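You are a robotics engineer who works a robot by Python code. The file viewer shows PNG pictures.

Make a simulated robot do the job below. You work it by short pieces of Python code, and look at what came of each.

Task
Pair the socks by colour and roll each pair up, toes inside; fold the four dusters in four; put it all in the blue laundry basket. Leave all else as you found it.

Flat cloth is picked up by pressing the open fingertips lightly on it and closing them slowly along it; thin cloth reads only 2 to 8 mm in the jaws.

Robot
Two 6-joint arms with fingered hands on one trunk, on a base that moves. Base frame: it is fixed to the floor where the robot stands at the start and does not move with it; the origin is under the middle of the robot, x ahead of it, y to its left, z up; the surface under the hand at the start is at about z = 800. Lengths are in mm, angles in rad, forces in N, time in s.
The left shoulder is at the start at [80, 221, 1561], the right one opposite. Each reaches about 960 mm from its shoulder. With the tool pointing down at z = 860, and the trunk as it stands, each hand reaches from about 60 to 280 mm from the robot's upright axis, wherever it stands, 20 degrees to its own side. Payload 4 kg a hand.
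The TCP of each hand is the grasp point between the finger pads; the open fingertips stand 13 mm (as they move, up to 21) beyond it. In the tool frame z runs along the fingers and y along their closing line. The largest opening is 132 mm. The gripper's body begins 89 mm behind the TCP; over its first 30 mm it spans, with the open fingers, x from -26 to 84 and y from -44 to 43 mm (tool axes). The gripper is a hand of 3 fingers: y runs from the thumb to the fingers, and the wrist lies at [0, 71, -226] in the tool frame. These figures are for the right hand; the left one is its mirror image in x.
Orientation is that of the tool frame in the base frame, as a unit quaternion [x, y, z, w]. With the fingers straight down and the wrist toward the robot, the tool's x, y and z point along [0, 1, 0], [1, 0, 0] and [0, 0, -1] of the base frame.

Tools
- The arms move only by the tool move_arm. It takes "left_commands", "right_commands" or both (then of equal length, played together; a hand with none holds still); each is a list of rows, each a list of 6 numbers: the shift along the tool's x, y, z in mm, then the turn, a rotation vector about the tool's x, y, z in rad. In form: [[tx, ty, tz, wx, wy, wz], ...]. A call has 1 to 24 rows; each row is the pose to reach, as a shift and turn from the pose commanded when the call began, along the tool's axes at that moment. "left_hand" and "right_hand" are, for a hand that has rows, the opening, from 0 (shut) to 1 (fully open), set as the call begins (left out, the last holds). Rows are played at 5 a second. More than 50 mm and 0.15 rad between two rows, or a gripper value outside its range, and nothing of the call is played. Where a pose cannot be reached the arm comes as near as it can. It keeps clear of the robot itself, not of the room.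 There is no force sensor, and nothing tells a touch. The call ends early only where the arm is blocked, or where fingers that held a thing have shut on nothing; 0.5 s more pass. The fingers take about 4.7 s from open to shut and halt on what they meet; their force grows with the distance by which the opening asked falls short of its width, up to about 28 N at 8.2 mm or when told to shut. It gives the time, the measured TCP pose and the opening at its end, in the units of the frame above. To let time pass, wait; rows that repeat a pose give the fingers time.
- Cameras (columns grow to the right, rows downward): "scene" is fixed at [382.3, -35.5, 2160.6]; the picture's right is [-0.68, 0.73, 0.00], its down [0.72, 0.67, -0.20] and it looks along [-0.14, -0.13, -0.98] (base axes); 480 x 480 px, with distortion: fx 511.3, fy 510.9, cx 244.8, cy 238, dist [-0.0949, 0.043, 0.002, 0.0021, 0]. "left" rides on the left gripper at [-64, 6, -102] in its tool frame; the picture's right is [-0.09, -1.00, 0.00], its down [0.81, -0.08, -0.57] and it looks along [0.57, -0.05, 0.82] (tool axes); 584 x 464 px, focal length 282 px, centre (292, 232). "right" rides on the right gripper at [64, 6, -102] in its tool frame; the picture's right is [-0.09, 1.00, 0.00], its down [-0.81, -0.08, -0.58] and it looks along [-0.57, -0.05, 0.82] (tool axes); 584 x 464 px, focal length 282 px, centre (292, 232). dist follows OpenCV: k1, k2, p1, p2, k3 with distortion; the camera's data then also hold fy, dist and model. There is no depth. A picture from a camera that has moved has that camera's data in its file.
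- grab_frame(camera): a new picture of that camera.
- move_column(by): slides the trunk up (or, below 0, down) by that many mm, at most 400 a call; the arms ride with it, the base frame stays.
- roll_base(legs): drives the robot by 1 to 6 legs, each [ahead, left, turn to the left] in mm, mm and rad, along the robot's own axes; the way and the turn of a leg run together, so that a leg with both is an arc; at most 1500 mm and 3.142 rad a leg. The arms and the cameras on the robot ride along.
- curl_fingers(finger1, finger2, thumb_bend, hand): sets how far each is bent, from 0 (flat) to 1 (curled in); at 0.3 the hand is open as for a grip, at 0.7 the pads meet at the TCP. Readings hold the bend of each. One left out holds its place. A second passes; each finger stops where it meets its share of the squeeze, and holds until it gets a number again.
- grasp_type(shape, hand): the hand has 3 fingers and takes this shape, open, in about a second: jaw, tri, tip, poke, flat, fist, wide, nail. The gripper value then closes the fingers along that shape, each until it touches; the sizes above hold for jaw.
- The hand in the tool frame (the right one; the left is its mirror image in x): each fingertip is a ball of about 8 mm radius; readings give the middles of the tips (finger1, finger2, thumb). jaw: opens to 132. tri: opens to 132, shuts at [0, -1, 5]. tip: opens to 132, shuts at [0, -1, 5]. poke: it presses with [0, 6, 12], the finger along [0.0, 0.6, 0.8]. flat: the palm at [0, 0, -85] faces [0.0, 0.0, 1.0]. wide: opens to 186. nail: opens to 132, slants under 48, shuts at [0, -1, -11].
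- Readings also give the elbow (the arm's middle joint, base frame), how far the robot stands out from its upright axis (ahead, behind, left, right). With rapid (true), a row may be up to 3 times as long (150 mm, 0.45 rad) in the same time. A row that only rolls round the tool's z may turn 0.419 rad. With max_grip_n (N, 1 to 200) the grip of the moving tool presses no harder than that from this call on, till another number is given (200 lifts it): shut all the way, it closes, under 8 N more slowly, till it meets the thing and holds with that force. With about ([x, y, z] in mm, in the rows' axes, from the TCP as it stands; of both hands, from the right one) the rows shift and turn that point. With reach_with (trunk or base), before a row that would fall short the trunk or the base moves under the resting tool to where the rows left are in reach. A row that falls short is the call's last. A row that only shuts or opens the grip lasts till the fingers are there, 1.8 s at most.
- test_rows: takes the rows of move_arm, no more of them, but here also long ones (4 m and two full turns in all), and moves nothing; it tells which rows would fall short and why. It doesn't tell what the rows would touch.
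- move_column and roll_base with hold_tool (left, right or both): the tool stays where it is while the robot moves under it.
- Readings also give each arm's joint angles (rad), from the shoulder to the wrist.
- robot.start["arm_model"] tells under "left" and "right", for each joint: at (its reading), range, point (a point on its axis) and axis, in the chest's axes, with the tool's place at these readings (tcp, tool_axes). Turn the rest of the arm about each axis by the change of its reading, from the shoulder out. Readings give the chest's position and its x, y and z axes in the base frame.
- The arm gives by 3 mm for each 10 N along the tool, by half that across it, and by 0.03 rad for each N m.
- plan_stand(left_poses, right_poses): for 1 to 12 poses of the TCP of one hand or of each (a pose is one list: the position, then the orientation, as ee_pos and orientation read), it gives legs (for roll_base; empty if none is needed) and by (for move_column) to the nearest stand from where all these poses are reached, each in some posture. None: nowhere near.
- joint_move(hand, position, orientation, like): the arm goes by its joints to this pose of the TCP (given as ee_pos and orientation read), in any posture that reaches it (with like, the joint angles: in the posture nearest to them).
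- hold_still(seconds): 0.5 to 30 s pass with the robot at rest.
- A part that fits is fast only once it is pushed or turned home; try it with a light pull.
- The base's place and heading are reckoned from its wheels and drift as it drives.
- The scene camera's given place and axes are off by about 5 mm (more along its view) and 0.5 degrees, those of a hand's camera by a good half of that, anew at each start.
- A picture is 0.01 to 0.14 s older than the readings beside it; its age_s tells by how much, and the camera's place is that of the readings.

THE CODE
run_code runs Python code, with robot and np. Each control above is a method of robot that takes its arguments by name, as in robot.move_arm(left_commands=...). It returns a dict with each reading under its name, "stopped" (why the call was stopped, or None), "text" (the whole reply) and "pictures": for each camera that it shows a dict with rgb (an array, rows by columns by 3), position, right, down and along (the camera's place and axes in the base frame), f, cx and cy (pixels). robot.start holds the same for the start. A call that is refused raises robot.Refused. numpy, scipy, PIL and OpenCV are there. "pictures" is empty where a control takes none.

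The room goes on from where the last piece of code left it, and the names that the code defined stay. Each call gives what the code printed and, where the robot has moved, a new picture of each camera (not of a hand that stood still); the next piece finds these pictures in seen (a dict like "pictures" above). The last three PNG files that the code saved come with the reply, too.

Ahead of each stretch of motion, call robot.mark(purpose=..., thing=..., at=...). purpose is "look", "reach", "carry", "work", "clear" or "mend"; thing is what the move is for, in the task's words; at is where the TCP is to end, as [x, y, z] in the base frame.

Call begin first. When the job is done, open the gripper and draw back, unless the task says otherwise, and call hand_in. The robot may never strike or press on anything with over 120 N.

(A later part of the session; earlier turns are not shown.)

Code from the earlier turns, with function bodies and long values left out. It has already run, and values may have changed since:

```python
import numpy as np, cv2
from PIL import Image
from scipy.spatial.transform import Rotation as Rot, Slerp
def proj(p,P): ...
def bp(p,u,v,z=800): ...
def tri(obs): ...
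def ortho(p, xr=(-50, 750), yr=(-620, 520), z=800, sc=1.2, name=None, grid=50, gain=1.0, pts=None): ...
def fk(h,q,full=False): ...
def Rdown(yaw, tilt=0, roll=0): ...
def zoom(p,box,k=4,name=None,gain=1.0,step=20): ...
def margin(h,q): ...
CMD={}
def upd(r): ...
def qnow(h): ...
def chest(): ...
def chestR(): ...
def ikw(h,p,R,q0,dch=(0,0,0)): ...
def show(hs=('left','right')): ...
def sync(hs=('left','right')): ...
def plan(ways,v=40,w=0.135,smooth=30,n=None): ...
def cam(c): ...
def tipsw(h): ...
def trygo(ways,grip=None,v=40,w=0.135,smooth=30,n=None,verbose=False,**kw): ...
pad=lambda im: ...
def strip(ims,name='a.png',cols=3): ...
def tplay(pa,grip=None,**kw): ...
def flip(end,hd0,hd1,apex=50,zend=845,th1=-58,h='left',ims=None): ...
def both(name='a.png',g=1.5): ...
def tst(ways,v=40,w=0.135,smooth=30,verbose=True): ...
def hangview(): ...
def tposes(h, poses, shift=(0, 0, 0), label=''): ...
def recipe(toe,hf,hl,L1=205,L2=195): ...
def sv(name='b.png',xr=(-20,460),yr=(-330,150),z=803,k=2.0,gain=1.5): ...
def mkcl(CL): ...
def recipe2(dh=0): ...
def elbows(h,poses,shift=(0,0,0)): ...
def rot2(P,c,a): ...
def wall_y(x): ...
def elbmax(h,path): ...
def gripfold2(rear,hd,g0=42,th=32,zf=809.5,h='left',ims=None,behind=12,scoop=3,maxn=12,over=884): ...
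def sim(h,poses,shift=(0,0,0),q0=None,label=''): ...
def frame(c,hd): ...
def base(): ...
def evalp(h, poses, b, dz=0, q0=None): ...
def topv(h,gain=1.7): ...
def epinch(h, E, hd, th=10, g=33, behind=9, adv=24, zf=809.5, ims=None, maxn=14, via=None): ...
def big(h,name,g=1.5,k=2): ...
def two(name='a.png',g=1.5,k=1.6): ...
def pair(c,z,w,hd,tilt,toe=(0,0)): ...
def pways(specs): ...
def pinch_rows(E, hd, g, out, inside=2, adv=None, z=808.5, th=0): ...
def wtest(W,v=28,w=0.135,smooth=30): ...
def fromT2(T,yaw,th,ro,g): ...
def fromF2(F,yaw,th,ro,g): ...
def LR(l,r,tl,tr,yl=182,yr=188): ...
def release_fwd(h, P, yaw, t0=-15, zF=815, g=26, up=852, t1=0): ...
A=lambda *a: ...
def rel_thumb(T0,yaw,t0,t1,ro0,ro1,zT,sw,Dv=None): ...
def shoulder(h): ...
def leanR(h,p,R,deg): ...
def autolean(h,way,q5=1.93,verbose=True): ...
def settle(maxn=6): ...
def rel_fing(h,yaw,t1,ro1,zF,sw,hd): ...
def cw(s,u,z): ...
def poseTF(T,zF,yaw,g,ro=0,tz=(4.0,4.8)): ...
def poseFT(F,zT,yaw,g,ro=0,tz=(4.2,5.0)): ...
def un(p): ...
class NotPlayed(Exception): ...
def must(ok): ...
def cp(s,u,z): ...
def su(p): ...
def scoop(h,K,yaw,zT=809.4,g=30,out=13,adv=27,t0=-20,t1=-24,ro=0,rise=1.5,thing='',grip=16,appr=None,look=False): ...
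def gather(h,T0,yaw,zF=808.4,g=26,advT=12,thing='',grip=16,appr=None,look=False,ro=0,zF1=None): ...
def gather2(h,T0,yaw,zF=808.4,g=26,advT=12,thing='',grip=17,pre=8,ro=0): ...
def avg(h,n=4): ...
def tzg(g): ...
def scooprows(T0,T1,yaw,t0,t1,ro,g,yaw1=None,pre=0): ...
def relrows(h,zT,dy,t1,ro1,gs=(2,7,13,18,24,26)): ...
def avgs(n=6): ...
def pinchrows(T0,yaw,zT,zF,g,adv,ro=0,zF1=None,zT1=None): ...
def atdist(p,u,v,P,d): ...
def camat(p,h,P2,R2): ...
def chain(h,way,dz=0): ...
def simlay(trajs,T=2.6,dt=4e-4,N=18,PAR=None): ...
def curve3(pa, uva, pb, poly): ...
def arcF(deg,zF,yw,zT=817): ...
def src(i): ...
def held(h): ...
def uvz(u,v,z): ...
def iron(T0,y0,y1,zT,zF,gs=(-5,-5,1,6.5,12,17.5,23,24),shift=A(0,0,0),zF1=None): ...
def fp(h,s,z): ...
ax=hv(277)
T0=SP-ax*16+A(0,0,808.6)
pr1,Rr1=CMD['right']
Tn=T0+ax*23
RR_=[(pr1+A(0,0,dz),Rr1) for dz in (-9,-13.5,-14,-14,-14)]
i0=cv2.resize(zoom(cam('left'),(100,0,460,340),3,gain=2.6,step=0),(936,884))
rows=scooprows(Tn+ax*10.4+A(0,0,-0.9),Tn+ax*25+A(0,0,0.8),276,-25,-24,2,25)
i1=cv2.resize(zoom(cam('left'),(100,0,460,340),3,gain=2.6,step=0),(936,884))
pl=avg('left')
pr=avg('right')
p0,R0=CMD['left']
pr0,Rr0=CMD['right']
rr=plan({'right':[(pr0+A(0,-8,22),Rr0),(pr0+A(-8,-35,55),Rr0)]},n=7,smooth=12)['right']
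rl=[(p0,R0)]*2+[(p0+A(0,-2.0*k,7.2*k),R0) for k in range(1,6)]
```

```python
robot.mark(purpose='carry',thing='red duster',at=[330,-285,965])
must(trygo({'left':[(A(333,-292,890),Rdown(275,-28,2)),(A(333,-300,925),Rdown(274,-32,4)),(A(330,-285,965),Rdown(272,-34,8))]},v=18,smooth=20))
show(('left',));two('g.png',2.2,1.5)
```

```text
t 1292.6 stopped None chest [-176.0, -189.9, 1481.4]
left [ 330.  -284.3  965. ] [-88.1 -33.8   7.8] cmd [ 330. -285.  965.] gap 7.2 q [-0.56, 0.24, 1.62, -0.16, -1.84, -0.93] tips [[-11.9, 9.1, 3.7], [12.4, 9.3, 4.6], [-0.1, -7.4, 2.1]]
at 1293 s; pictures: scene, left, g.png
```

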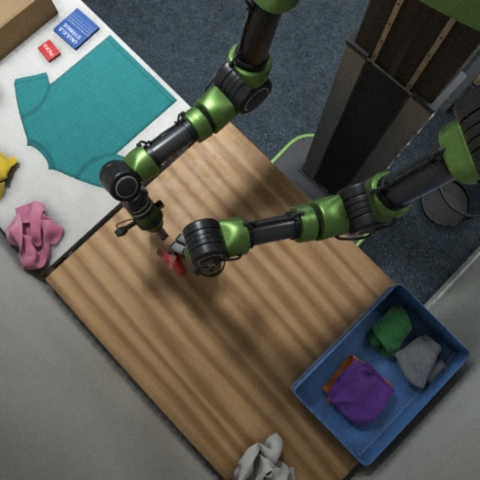

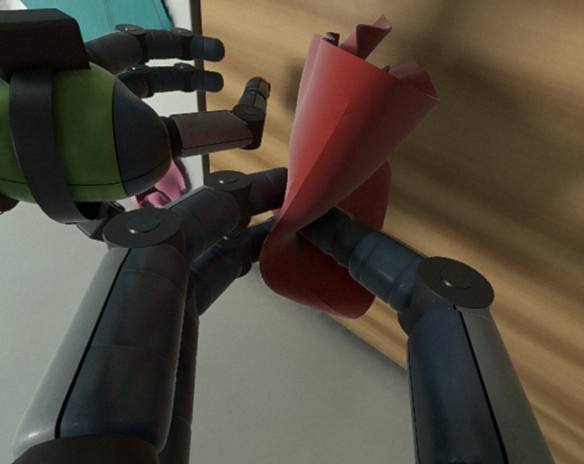

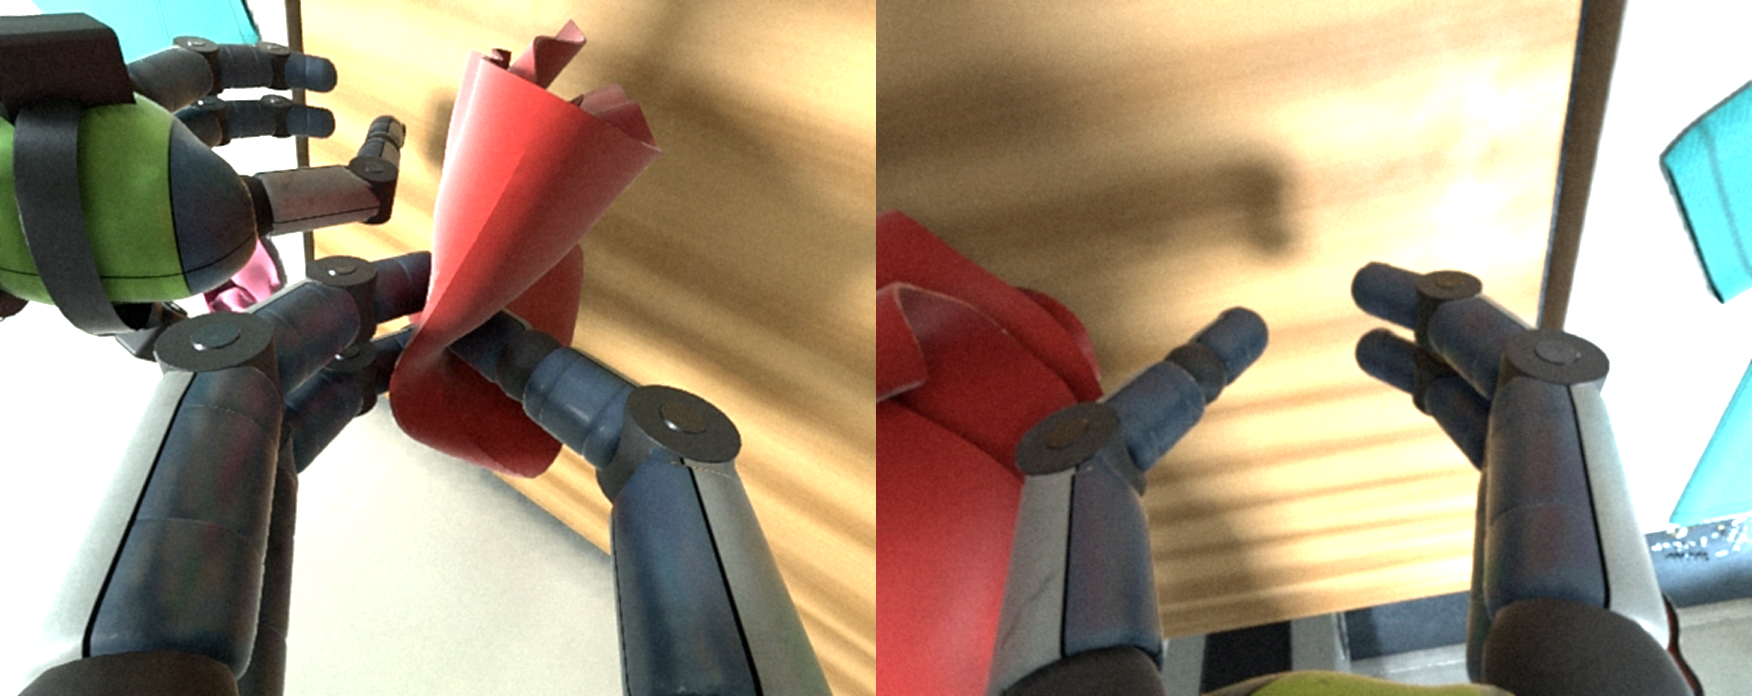

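```python
way=[(A(322,-200,1015),Rdown(270,-34,12)),(A(305,-60,1045),Rdown(267,-34,14)),(A(290,100,1048),Rdown(264,-34,14)),(A(284,188,1038),Rdown(264,-34,12)),(A(281,204,998),Rdown(264,-32,8)),(A(279,204,972),Rdown(264,-32,6))]
way=autolean('left',way)
if wtest({'left':way},v=40):
    robot.mark(purpose='carry',thing='red duster',at=way[-1][0].tolist())
    must(trygo({'left':way},v=36))
    show(('left',));big('left','a.png',2.0);ortho(avgs(),xr=(120,420),yr=(100,420),z=835,sc=3,gain=1.7,name='b.png')
```

```text
left leans [2, 4, 2, 0, 0, 0] [[-91.2, -34.9, 14.1], [-95.7, -34.6, 18.8], [-97.3, -33.4, 16.3], [-96.0, -34.0, 12.0], [-96.0, -32.0, 8.0], [-96.0, -32.0, 6.0]]
left n 15 err 0.0@5 margin 0.09 dq 0.13 step 40 0.069 zmin 972 wrist xmax 290 ymax 265 zmin 1200 qend [0.58, 0.15, 1.77, -0.06, -1.77, -2.2]
    ['every row is in reach'] (81, array([ -19.,   84., 1117.]))
t 1297.7 stopped None chest [-176.3, -188.2, 1481.4]
left [279.5 204.5 973.1] [-96. -32.   6.] cmd [279. 204. 972.] gap 7.2 q [0.58, 0.15, 1.78, -0.06, -1.78, -2.21] tips [[-11.9, 9.1, 3.7], [12.1, 8.2, 3.5], [-0.1, -7.4, 2.1]]
at 1298 s; pictures: scene, left, a.png, b.png
```

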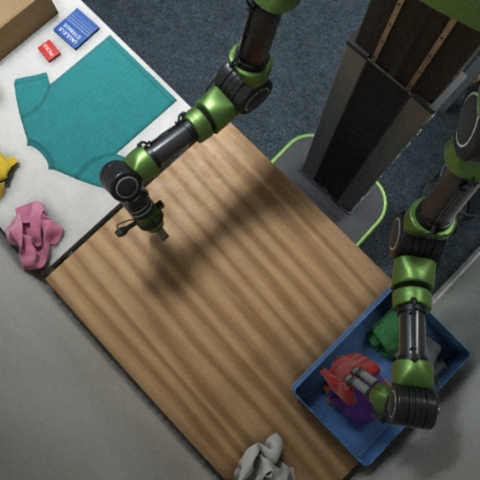

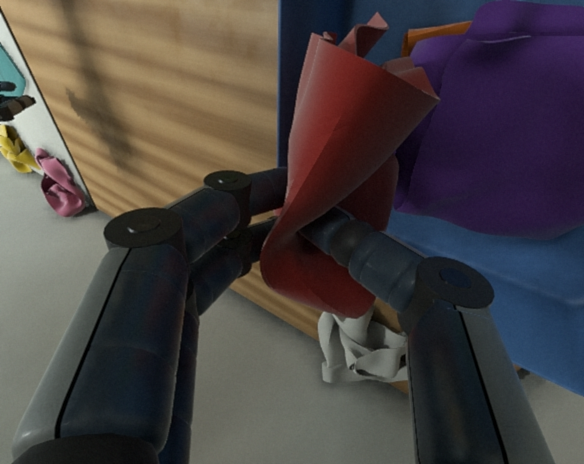

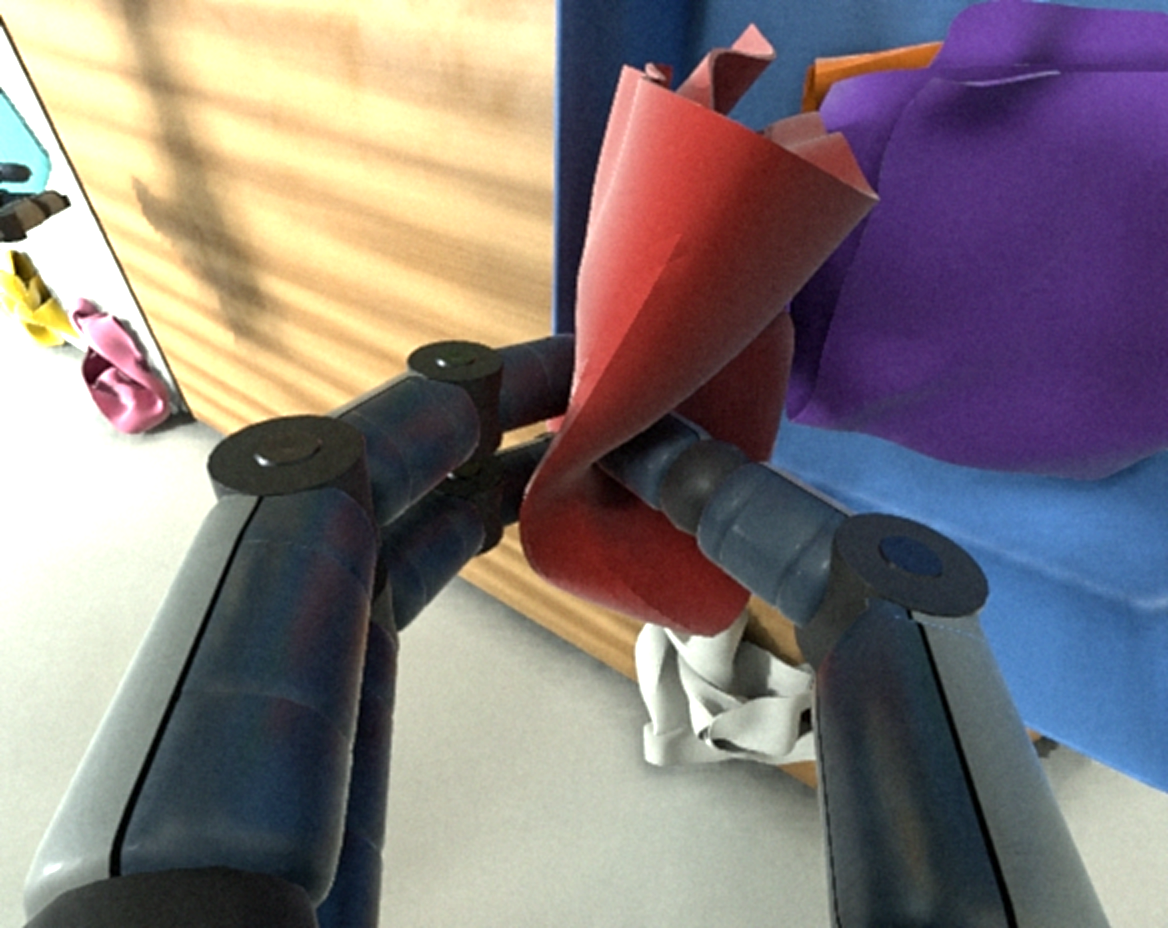

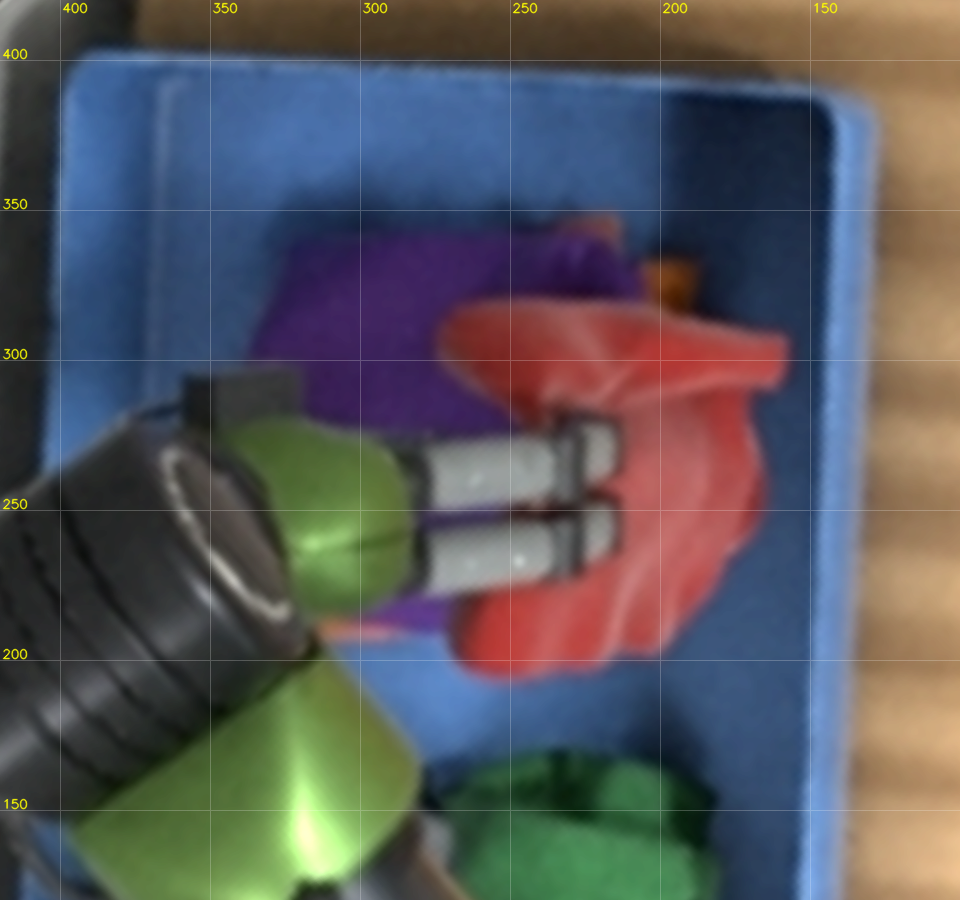

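```python
way=[(A(279,222,946),Rdown(265,-32,6)),(A(280,246,917),Rdown(266,-30,5)),(A(281,273,890),Rdown(267,-25,3)),(A(281,294,866),Rdown(268,-20,2))]
if wtest({'left':way},v=16):
    robot.mark(purpose='carry',thing='red duster',at=way[-1][0].tolist())
    must(trygo({'left':way},v=16))
    show(('left',));print(np.round(tipsw('left'),1));big('left','a.png',2.0);ortho(avgs(),xr=(120,420),yr=(100,420),z=845,sc=3,gain=1.7,name='b.png')
```

```text
left n 10 err 0.2@0 margin 0.26 dq 0.05 step 15 0.043 zmin 866 wrist xmax 274 ymax 305 zmin 1102 qend [0.63, 0.22, 1.41, -0.26, -1.39, -2.2]
    ['every row is in reach'] (41, array([  -4.,  103., 1123.]))
t 1300.4 stopped None chest [-176.3, -188.1, 1481.4]
left [281.3 294.1 867.2] [-92.2 -20.1   1.9] cmd [281. 294. 866.] gap 7.2 q [0.64, 0.21, 1.42, -0.26, -1.39, -2.21] tips [[-11.9, 9.1, 3.7], [12.1, 8.2, 3.5], [-0.1, -7.4, 2.1]]
[[269.2 284.6 866.5]
 [293.2 284.9 867.1]
 [281.5 300.3 862.7]]
at 1300 s; pictures: scene, left, a.png, b.png
```

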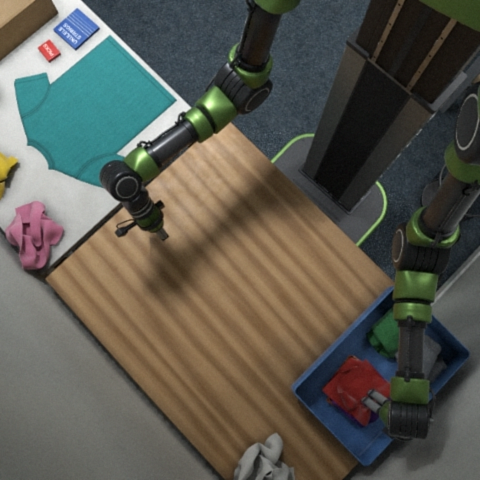

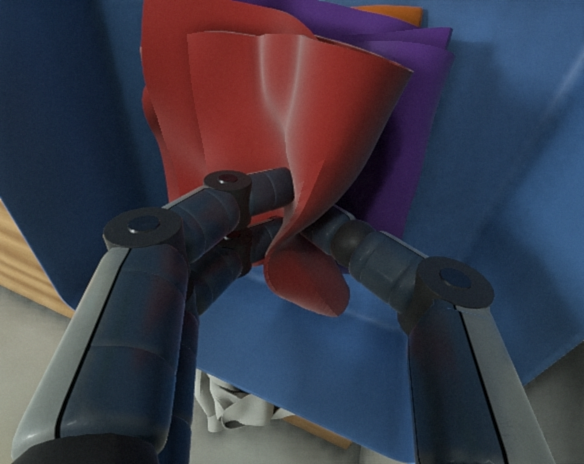

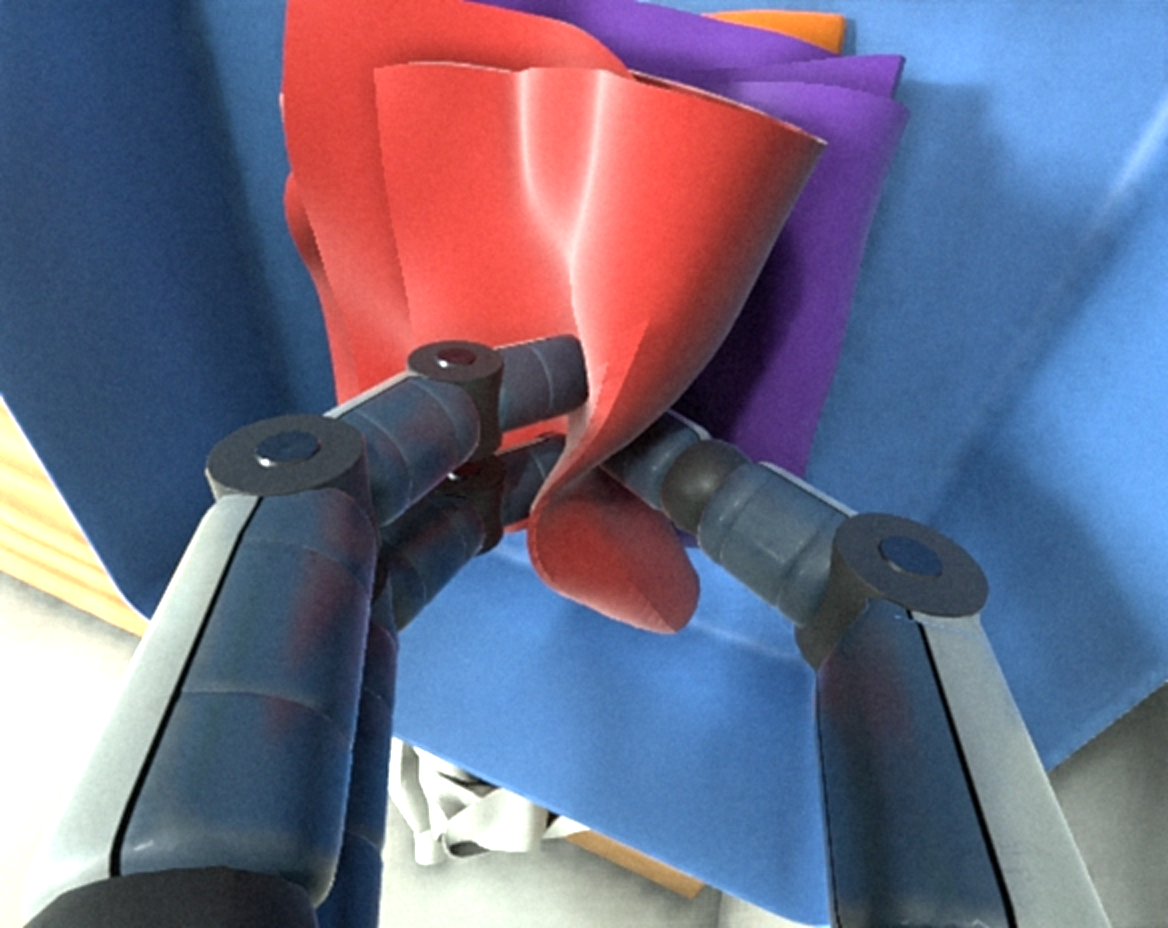

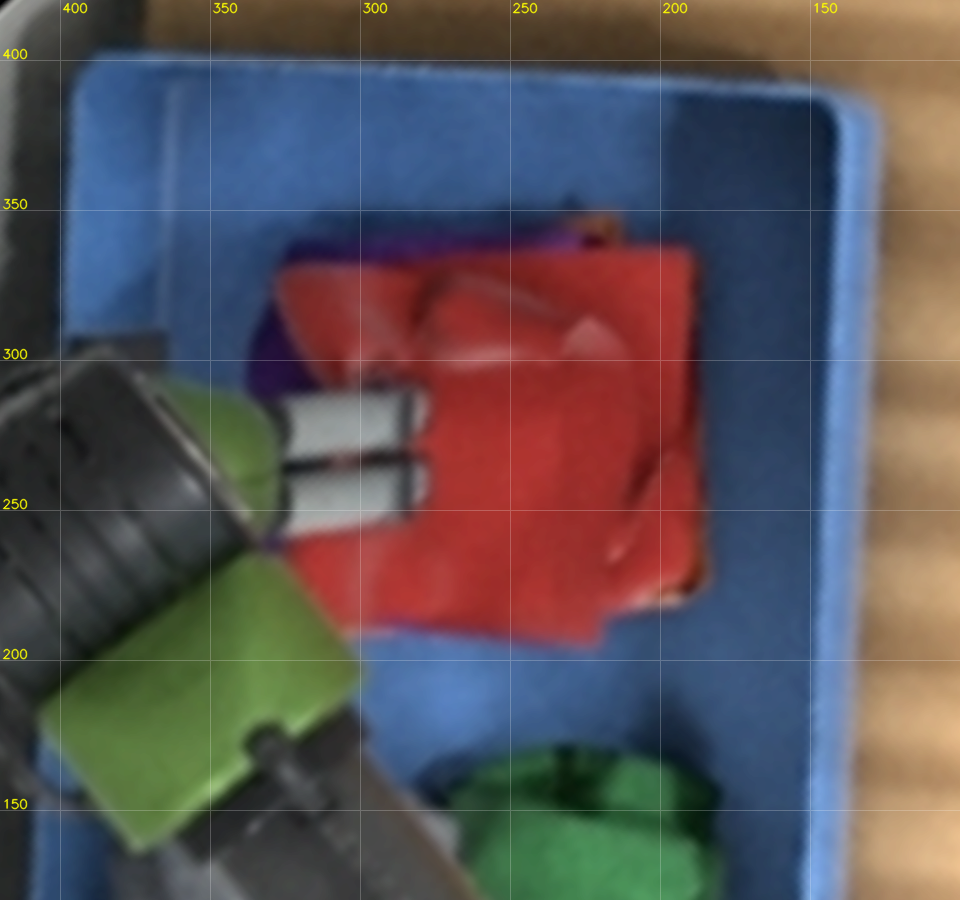

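```python
P,R=CMD['left'];F0=P+R@A(0,8.5,4);print(F0)
pre=[(P+A(0,-7,-4),R),(P+A(0,-16,-9),Rdown(268,-18,1))]
F1=F0+A(0,-16,-9)
sw=[(-2,-2,6,-16),(-5,-4,11,-13),(-8,-6,17,-10),(-11,-8,22,-7),(-13,-9,28,-4),(-14,-10,34,-2),(-14,-10,39,0),(-14,-10,45,1),(-13,-9,50,1),(-12,-8,54,1)]
rows=[fromF2(F1+A(0,dy,dz),268,t,1,g) for dy,dz,g,t in sw]
p,R=rows[-1]
rows+=[(p+A(0,4,8),R),(p+A(0,6,26),Rdown(268,-2,1)),(p+A(0,-6,55),Rdown(268,-7,2))]
robot.mark(purpose='clear',thing='red duster',at=rows[-1][0].tolist())
print(max(p[1] for p,R in rows),rows[9][0],elbmax('left',rows))
must(tplay({'left':pre}))
must(tplay({'left':rows},{'left':54/132}))
show(('left',));big('left','a.png',2.0);ortho(avgs(),xr=(120,420),yr=(100,420),z=845,sc=3,gain=1.7,name='b.png')
```

```text
[280.81304091 284.64619224 865.15069048]
297.5353935710786 [281.94408345 291.53539357 853.76000177] (72, array([ -13.,   89., 1118.]))
t 1304.8 stopped None chest [-176.4, -188.4, 1481.4]
left [282.8 285.5 909.5] [-92.   -6.8   2.1] cmd [281.9 285.5 908.8] gap 53.8 q [0.52, 0.12, 1.65, -0.47, -1.43, -2.12] tips [[-11.9, 34.8, 4.8], [12.4, 35.2, 4.2], [-0.4, -35.6, 4.5]]
at 1305 s; pictures: scene, left, a.png, b.png
```

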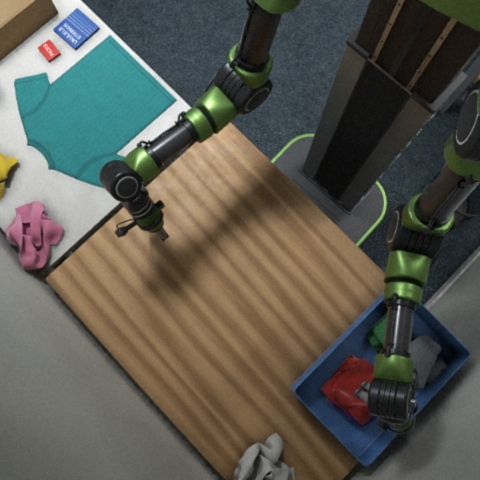

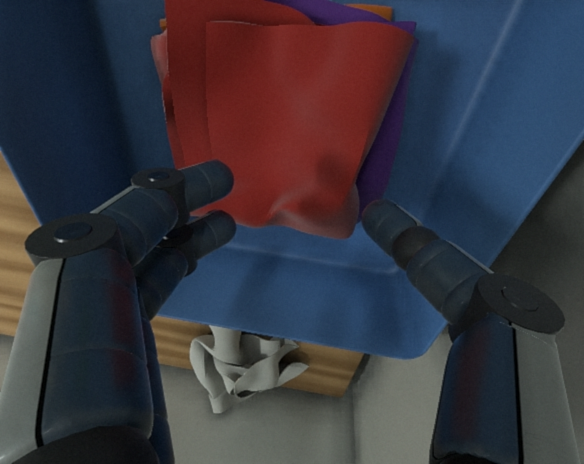

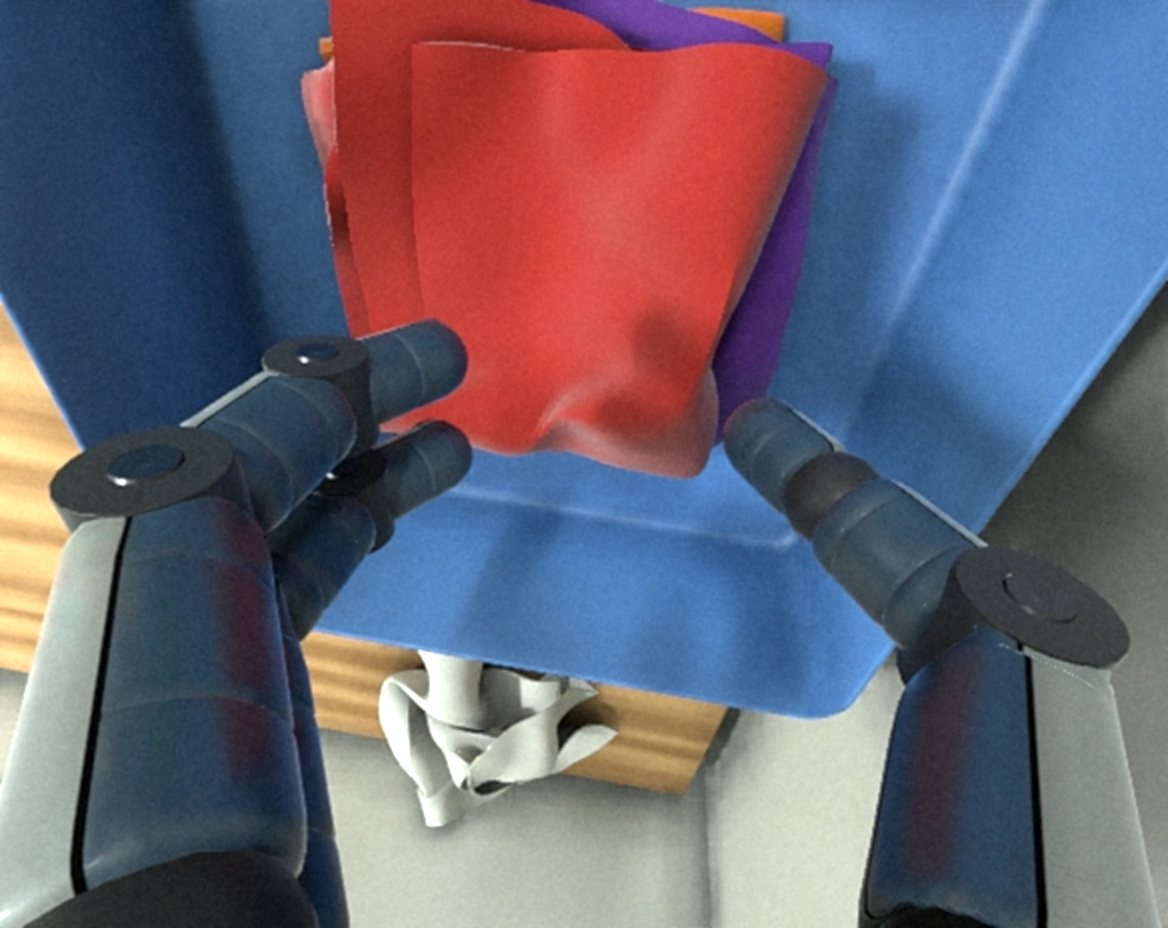

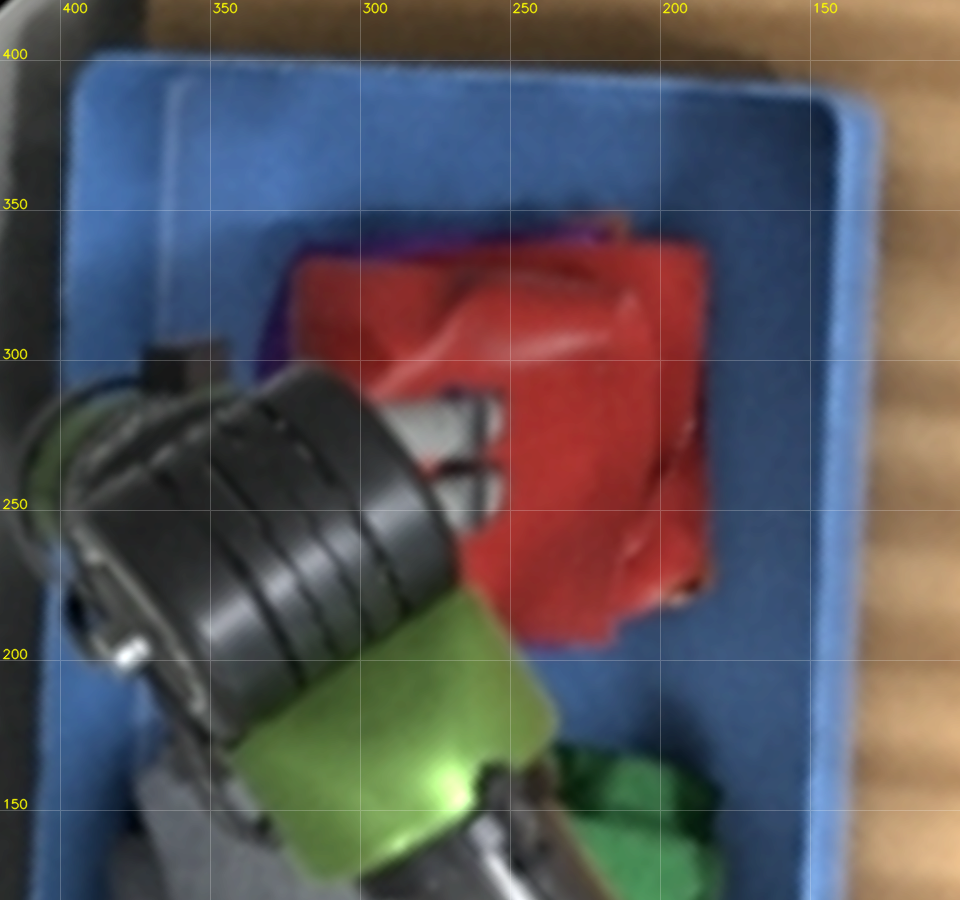

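```python
pl=avg('left',6);S=avgs(10)
for z in (820,835,850): print(z,np.round(bp(pl,207,23,z)),np.round(bp(pl,151,38,z)),np.round(bp(pl,167,5,z)),np.round(bp(pl,414,36,z)),np.round(bp(pl,349,237,z)))
im=ortho(S,xr=(180,360),yr=(160,350),z=835,sc=5,gain=1.0,grid=20).astype(float)
im=np.clip((im[...,0]-60)*3.2,0,255).astype(np.uint8)
b=ortho(pl,xr=(180,360),yr=(160,350),z=840,sc=5,gain=2.2,grid=20)
Image.fromarray(np.hstack([np.dstack([im]*3),b])).save('a.png')
```

```text
820 [218. 223. 820.] [228. 187. 820.] [212. 201. 820.] [218. 336. 820.] [355. 326. 820.]
835 [218. 228. 835.] [227. 196. 835.] [212. 208. 835.] [217. 333. 835.] [344. 324. 835.]
850 [218. 234. 850.] [226. 204. 850.] [212. 216. 850.] [217. 330. 850.] [333. 321. 850.]
at 1305 s; pictures: a.png
```

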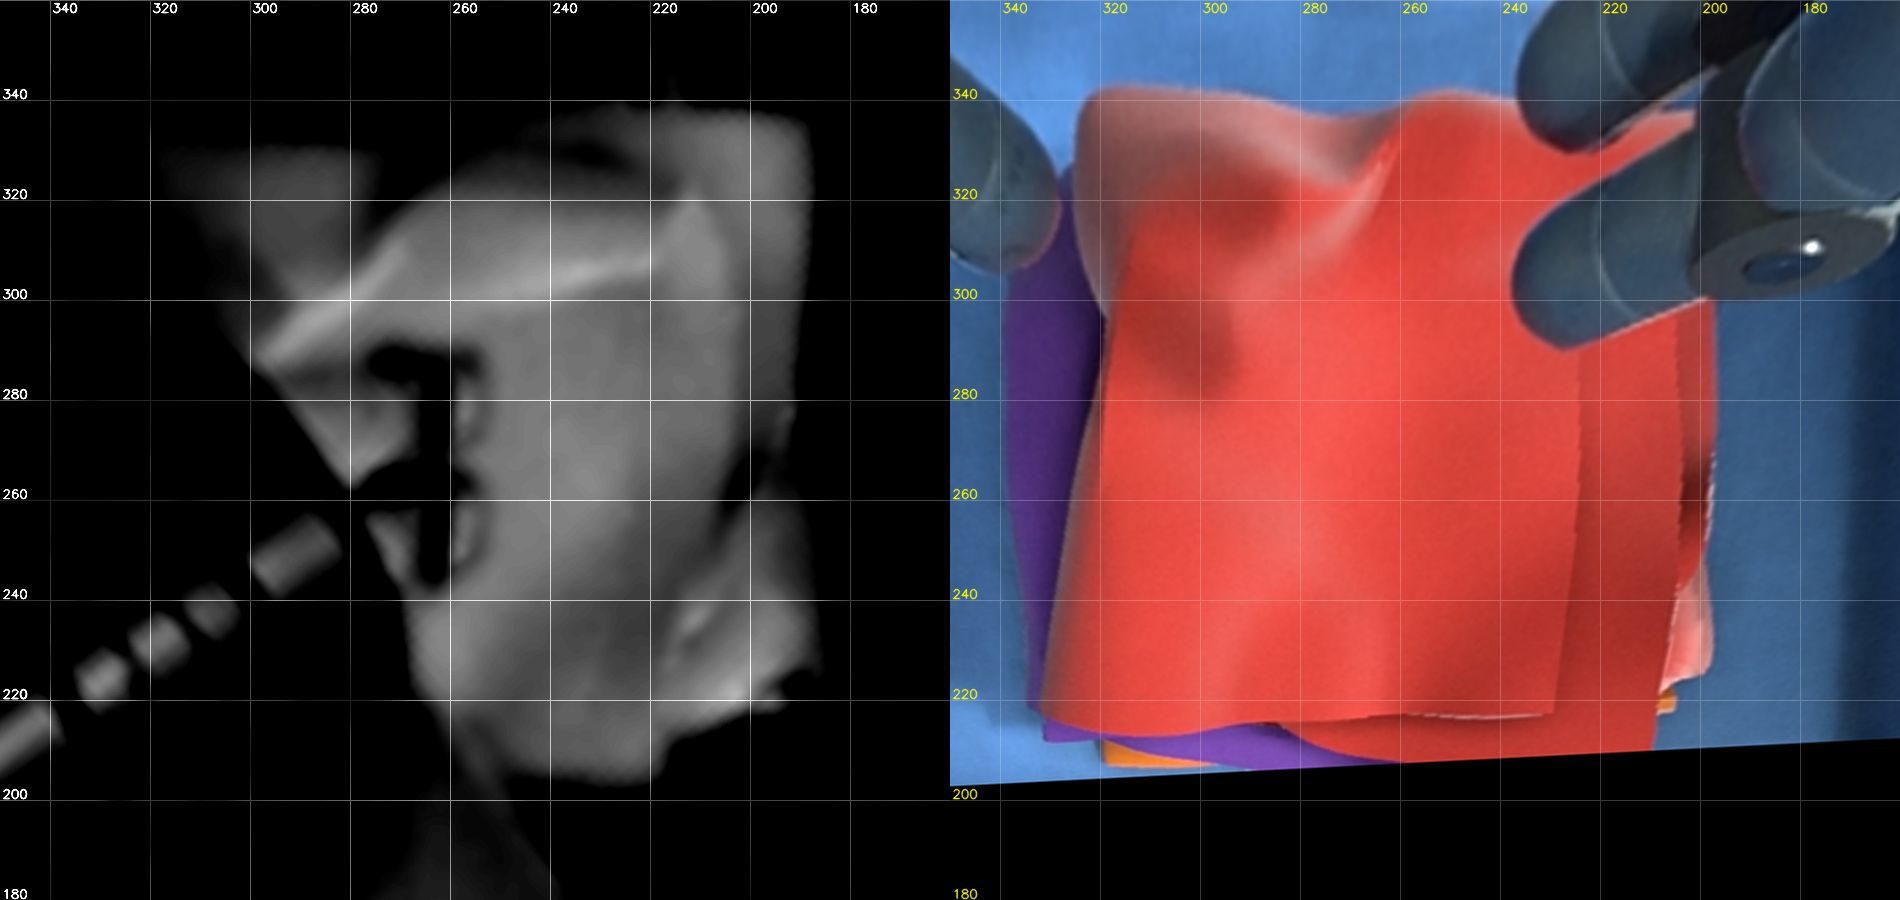

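```python
ortho(S,xr=(440,690),yr=(110,400),z=815,sc=3.6,gain=1.3,grid=20,name='a.png')
zoom(pl,(175,310,325,425),8,gain=1.6,step=20,name='b.png')
```

```text
at 1305 s; pictures: a.png, b.png
```

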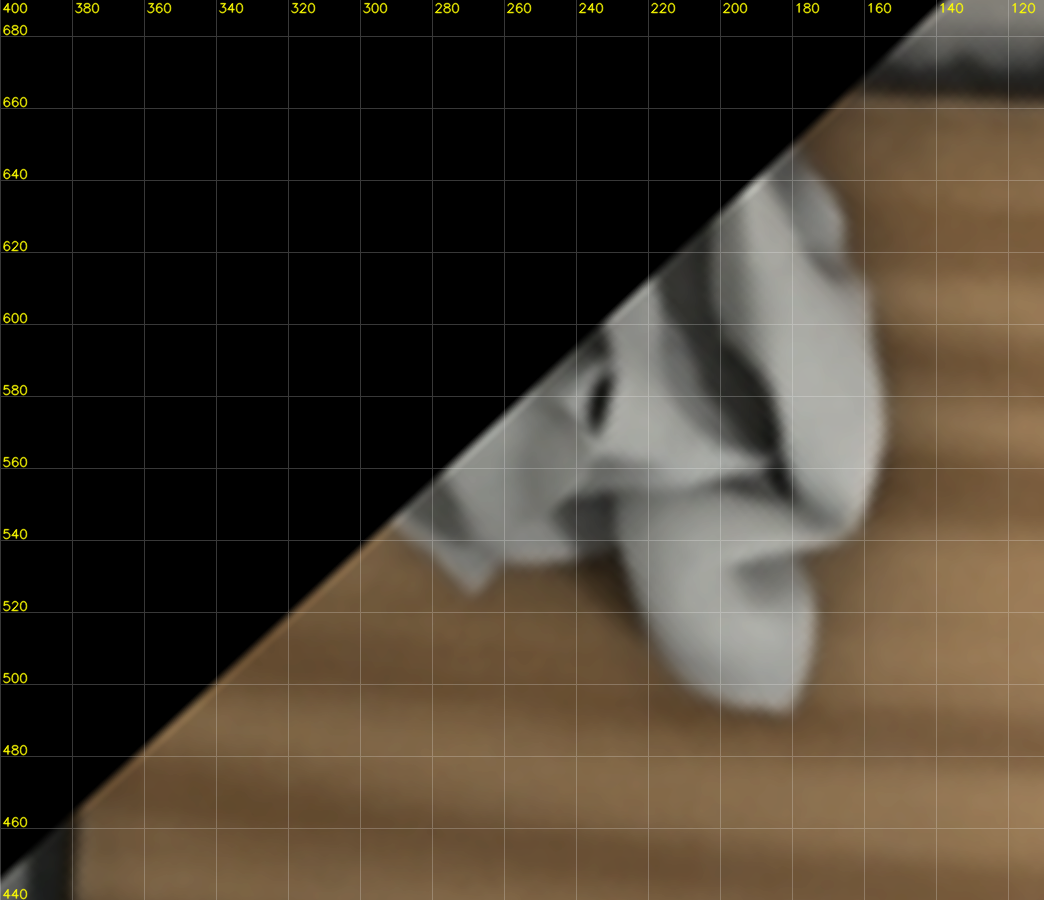

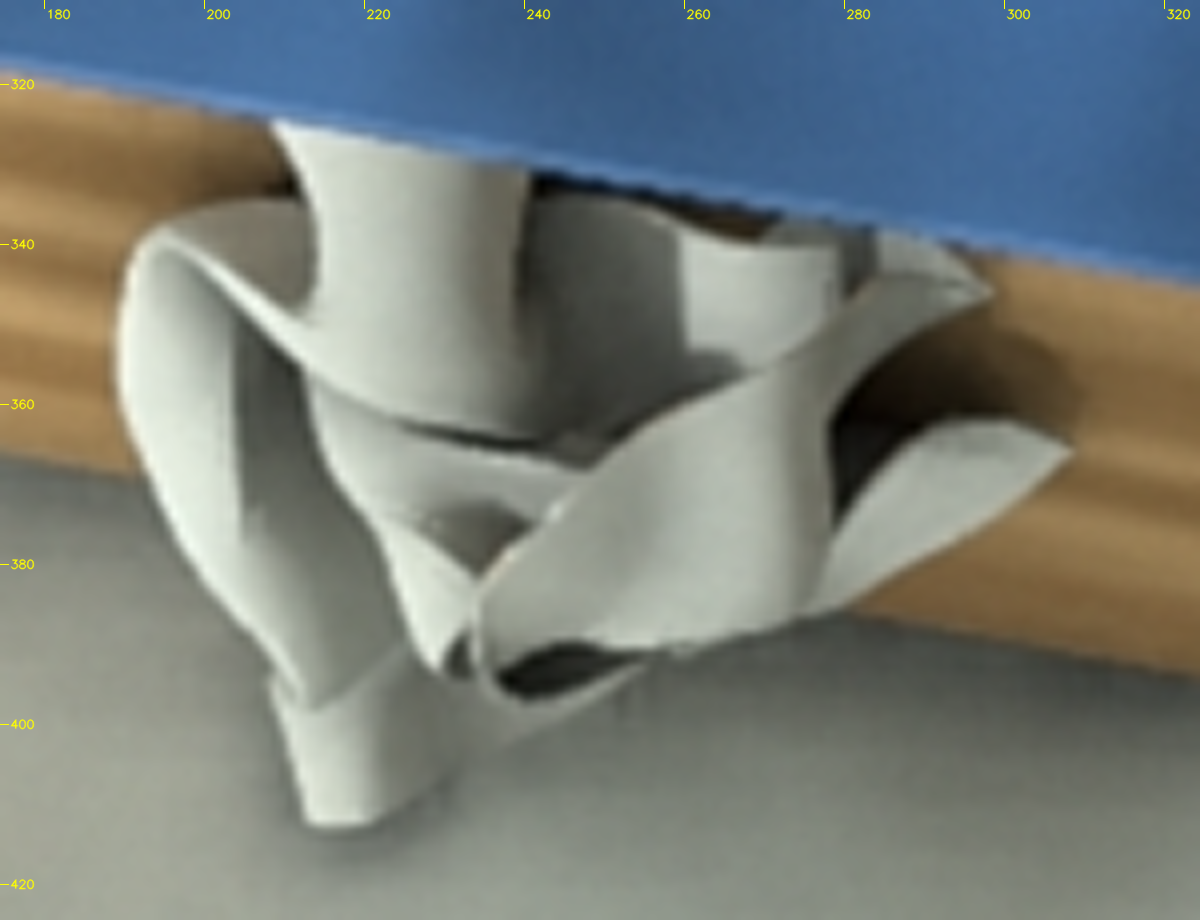

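```python
ps=robot.start['pictures']['left']
zoom(ps,(170,265,330,370),8,gain=1.6,step=20,name='a.png')
print(ps['position'],np.round(bp(ps,302,297,803)),np.round(bp(ps,302,297,815)))
print(tri([(ps,302,297),(S,*proj(S,A(492,181,815)))]))
def reach(h,p,R,dch):
    q=qnow(h);best=None
    for f in np.linspace(0,1,8):
        pp=CMD[h][0]*(1-f)+np.array(p)*f;Ri=CMD[h][1]@Rot.from_rotvec(Rot.from_matrix(CMD[h][1].T@R).as_rotvec()*f).as_matrix()
        q,e=ikw(h,pp,Ri,q,np.array(dch)*f)
    pts=fk(h,q,True)[2]@chestR().T+chest()+np.array(dch)
    return round(float(e),1),round(float(margin(h,q)),2),np.round(q,2).tolist(),np.round(pts[2]).tolist(),np.round(pts[4]).tolist()
for dch in ((0,0,-110),(0,0,-150),(70,0,-70),(120,0,-40)):
    for yaw,t,ro in ((215,0,0),(225,0,0),(215,10,0),(270,-5,0),(300,-5,10)):
        print(dch,yaw,t,ro,reach('left',A(508,190,815),Rdown(yaw,t,ro),dch))
```

```text
[ 568.5 -129.3 1094.8] [523. 194. 803.] [525. 180. 815.]
(array([508.14554711, 186.97461431, 803.6236988 ]), [array([10.2, -2.1]), array([-2.8,  5.7])])
(0, 0, -110) 215 0 0 (0.0, 0.35, [0.21, 0.52, 1.1, -0.31, -0.98, -2.65], [114.0, 79.0, 1064.0], [450.0, 149.0, 1041.0])
(0, 0, -110) 225 0 0 (0.0, 0.57, [0.19, 0.54, 1.07, -0.43, -1.04, -2.43], [121.0, 76.0, 1068.0], [458.0, 140.0, 1041.0])
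(0, 0, -110) 215 10 0 (0.0, 0.45, [0.18, 0.4, 1.23, -0.44, -0.86, -2.56], [81.0, 66.0, 1042.0], [419.0, 128.0, 1025.0])
(0, 0, -110) 270 -5 0 (0.2, 0.62, [0.18, 0.73, 0.73, -0.61, -1.39, -1.65], [176.0, 82.0, 1118.0], [508.0, 139.0, 1046.0])
(0, 0, -110) 300 -5 10 (0.1, 0.41, [0.16, 0.69, 0.81, -0.63, -1.6, -1.11], [165.0, 75.0, 1106.0], [500.0, 126.0, 1043.0])
(0, 0, -150) 215 0 0 (0.0, 0.31, [0.21, 0.51, 1.22, -0.29, -1.09, -2.69], [114.0, 79.0, 1023.0], [450.0, 149.0, 1041.0])
(0, 0, -150) 225 0 0 (0.0, 0.52, [0.19, 0.53, 1.19, -0.41, -1.15, -2.49], [120.0, 76.0, 1028.0], [458.0, 140.0, 1041.0])
(0, 0, -150) 215 10 0 (0.0, 0.39, [0.18, 0.41, 1.34, -0.4, -0.96, -2.62], [81.0, 66.0, 1002.0], [419.0, 128.0, 1025.0])
(0, 0, -150) 270 -5 0 (0.1, 0.5, [0.18, 0.71, 0.9, -0.6, -1.5, -1.73], [170.0, 81.0, 1071.0], [508.0, 139.0, 1046.0])
(0, 0, -150) 300 -5 10 (0.1, 0.3, [0.16, 0.67, 0.96, -0.63, -1.7, -1.19], [160.0, 74.0, 1060.0], [500.0, 126.0, 1043.0])
(70, 0, -70) 215 0 0 (0.0, 0.32, [0.24, 0.31, 1.3, -0.29, -0.97, -2.68], [116.0, 69.0, 1065.0], [450.0, 149.0, 1041.0])
(70, 0, -70) 225 0 0 (0.0, 0.54, [0.22, 0.32, 1.28, -0.42, -1.03, -2.46], [123.0, 67.0, 1068.0], [458.0, 140.0, 1041.0])
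(70, 0, -70) 215 10 0 (0.0, 0.43, [0.21, 0.21, 1.39, -0.43, -0.82, -2.57], [83.0, 57.0, 1052.0], [419.0, 128.0, 1025.0])
(70, 0, -70) 270 -5 0 (0.0, 0.58, [0.2, 0.48, 1.05, -0.61, -1.43, -1.71], [174.0, 74.0, 1096.0], [508.0, 139.0, 1046.0])
(70, 0, -70) 300 -5 10 (0.0, 0.38, [0.18, 0.45, 1.1, -0.63, -1.62, -1.16], [164.0, 67.0, 1089.0], [500.0, 126.0, 1042.0])
(120, 0, -40) 215 0 0 (0.0, 0.3, [0.27, 0.17, 1.4, -0.28, -0.92, -2.7], [120.0, 60.0, 1078.0], [450.0, 149.0, 1041.0])
(120, 0, -40) 225 0 0 (0.0, 0.53, [0.24, 0.19, 1.38, -0.41, -0.99, -2.47], [126.0, 59.0, 1080.0], [458.0, 140.0, 1041.0])
(120, 0, -40) 215 10 0 (0.0, 0.43, [0.24, 0.08, 1.47, -0.43, -0.76, -2.57], [87.0, 49.0, 1070.0], [419.0, 128.0, 1025.0])
(120, 0, -40) 270 -5 0 (0.0, 0.59, [0.22, 0.33, 1.19, -0.61, -1.41, -1.72], [176.0, 67.0, 1099.0], [508.0, 139.0, 1046.0])
(120, 0, -40) 300 -5 10 (0.0, 0.41, [0.2, 0.3, 1.23, -0.63, -1.6, -1.16], [166.0, 62.0, 1094.0], [500.0, 126.0, 1042.0])
at 1305 s; pictures: a.png
```

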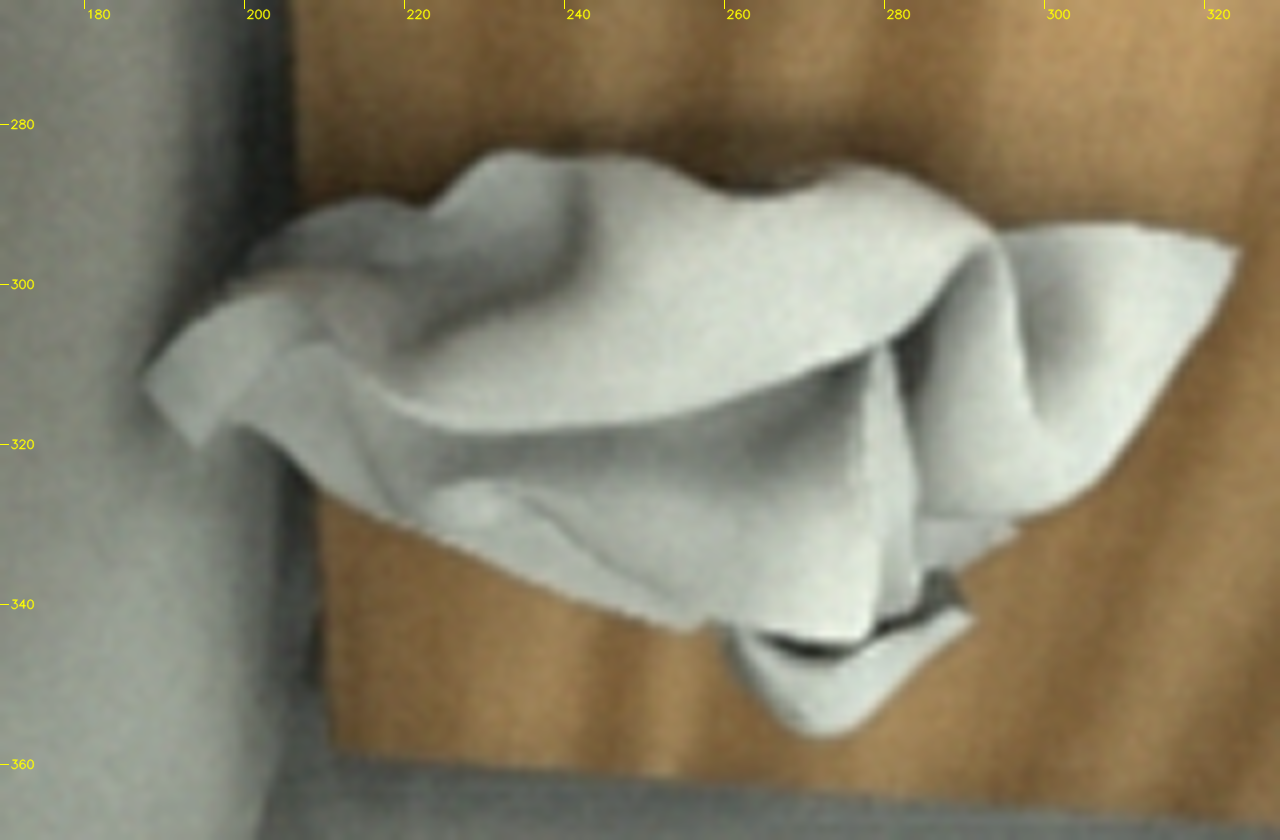

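```python
print(tri([(ps,324,296),(S,*proj(S,A(492,181,815)))]))
WL=[(A(288,272,965),Rdown(264,-14,4)),(A(380,225,1000),Rdown(240,-12,4)),(A(470,195,990),Rdown(220,-6,0)),(A(508,192,980),Rdown(214,-3,0))]
p0,R0=CMD['right']
WR=[(p0+A(-10,5,50),Rdown(250,-3,0)),(A(290,-380,985),Rdown(220,-2,0))]
if wtest({'left':WL,'right':WR},v=40):
    robot.mark(purpose='reach',thing='white duster',at=[508,192,870])
    must(trygo({'left':WL,'right':WR},{'left':19/132,'right':22/132},v=40))
    pw1=avg('left')
    upd(robot.move_column(by=-110));sync();show()
    pw2=avg('left')
    strip([zoom(pw1,(180,40,480,300),3,gain=1.5,step=20),zoom(pw2,(180,40,480,300),3,gain=1.5,step=20)],'a.png',2)
    ortho(pw2,xr=(460,620),yr=(120,300),z=805,sc=5,gain=1.5,grid=20,name='b.png',pts=tipsw('left'))
```

```text
(array([492.06040304, 181.7716874 , 809.34469656]), [array([-0.3,  0.1]), array([ 0.1, -0.2])])
left n 10 err 0.0@1 margin 0.26 dq 0.12 step 36 0.124 zmin 930 wrist xmax 459 ymax 258 zmin 1164 qend [0.23, 0.55, 1.21, -0.24, -1.16, -2.74]
right n 10 err 0.2@0 margin 0.37 dq 0.10 step 20 0.081 zmin 886 wrist xmax 311 ymax -420 zmin 1115 qend [0.03, -0.06, 2.05, 0.43, -1.48, 2.48]
    ['every row is in reach'] (87, array([ -12.,   86., 1118.]))
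t 1310.1 stopped None chest [-176.1, -188.4, 1370.7]
left [508.7 191.7 871.6] [-146.1   -3.    -0.2] cmd [508.7 191.7 871.6] gap 20.5 q [0.23, 0.55, 1.23, -0.24, -1.17, -2.75] tips [[-12.0, 16.7, 4.4], [11.7, 18.2, 5.2], [0.3, -18.2, 3.7]]
right [ 289.4 -380.7  875.7] [-140.1   -1.8   -0. ] cmd [ 289.4 -380.7  875.7] gap 22.5 q [0.03, -0.07, 2.07, 0.43, -1.48, 2.49] tips [[12.9, 18.6, 5.4], [-11.8, 18.2, 5.0], [0.7, -20.5, 3.1]]
at 1310 s; pictures: scene, right, left, a.png, b.png
```

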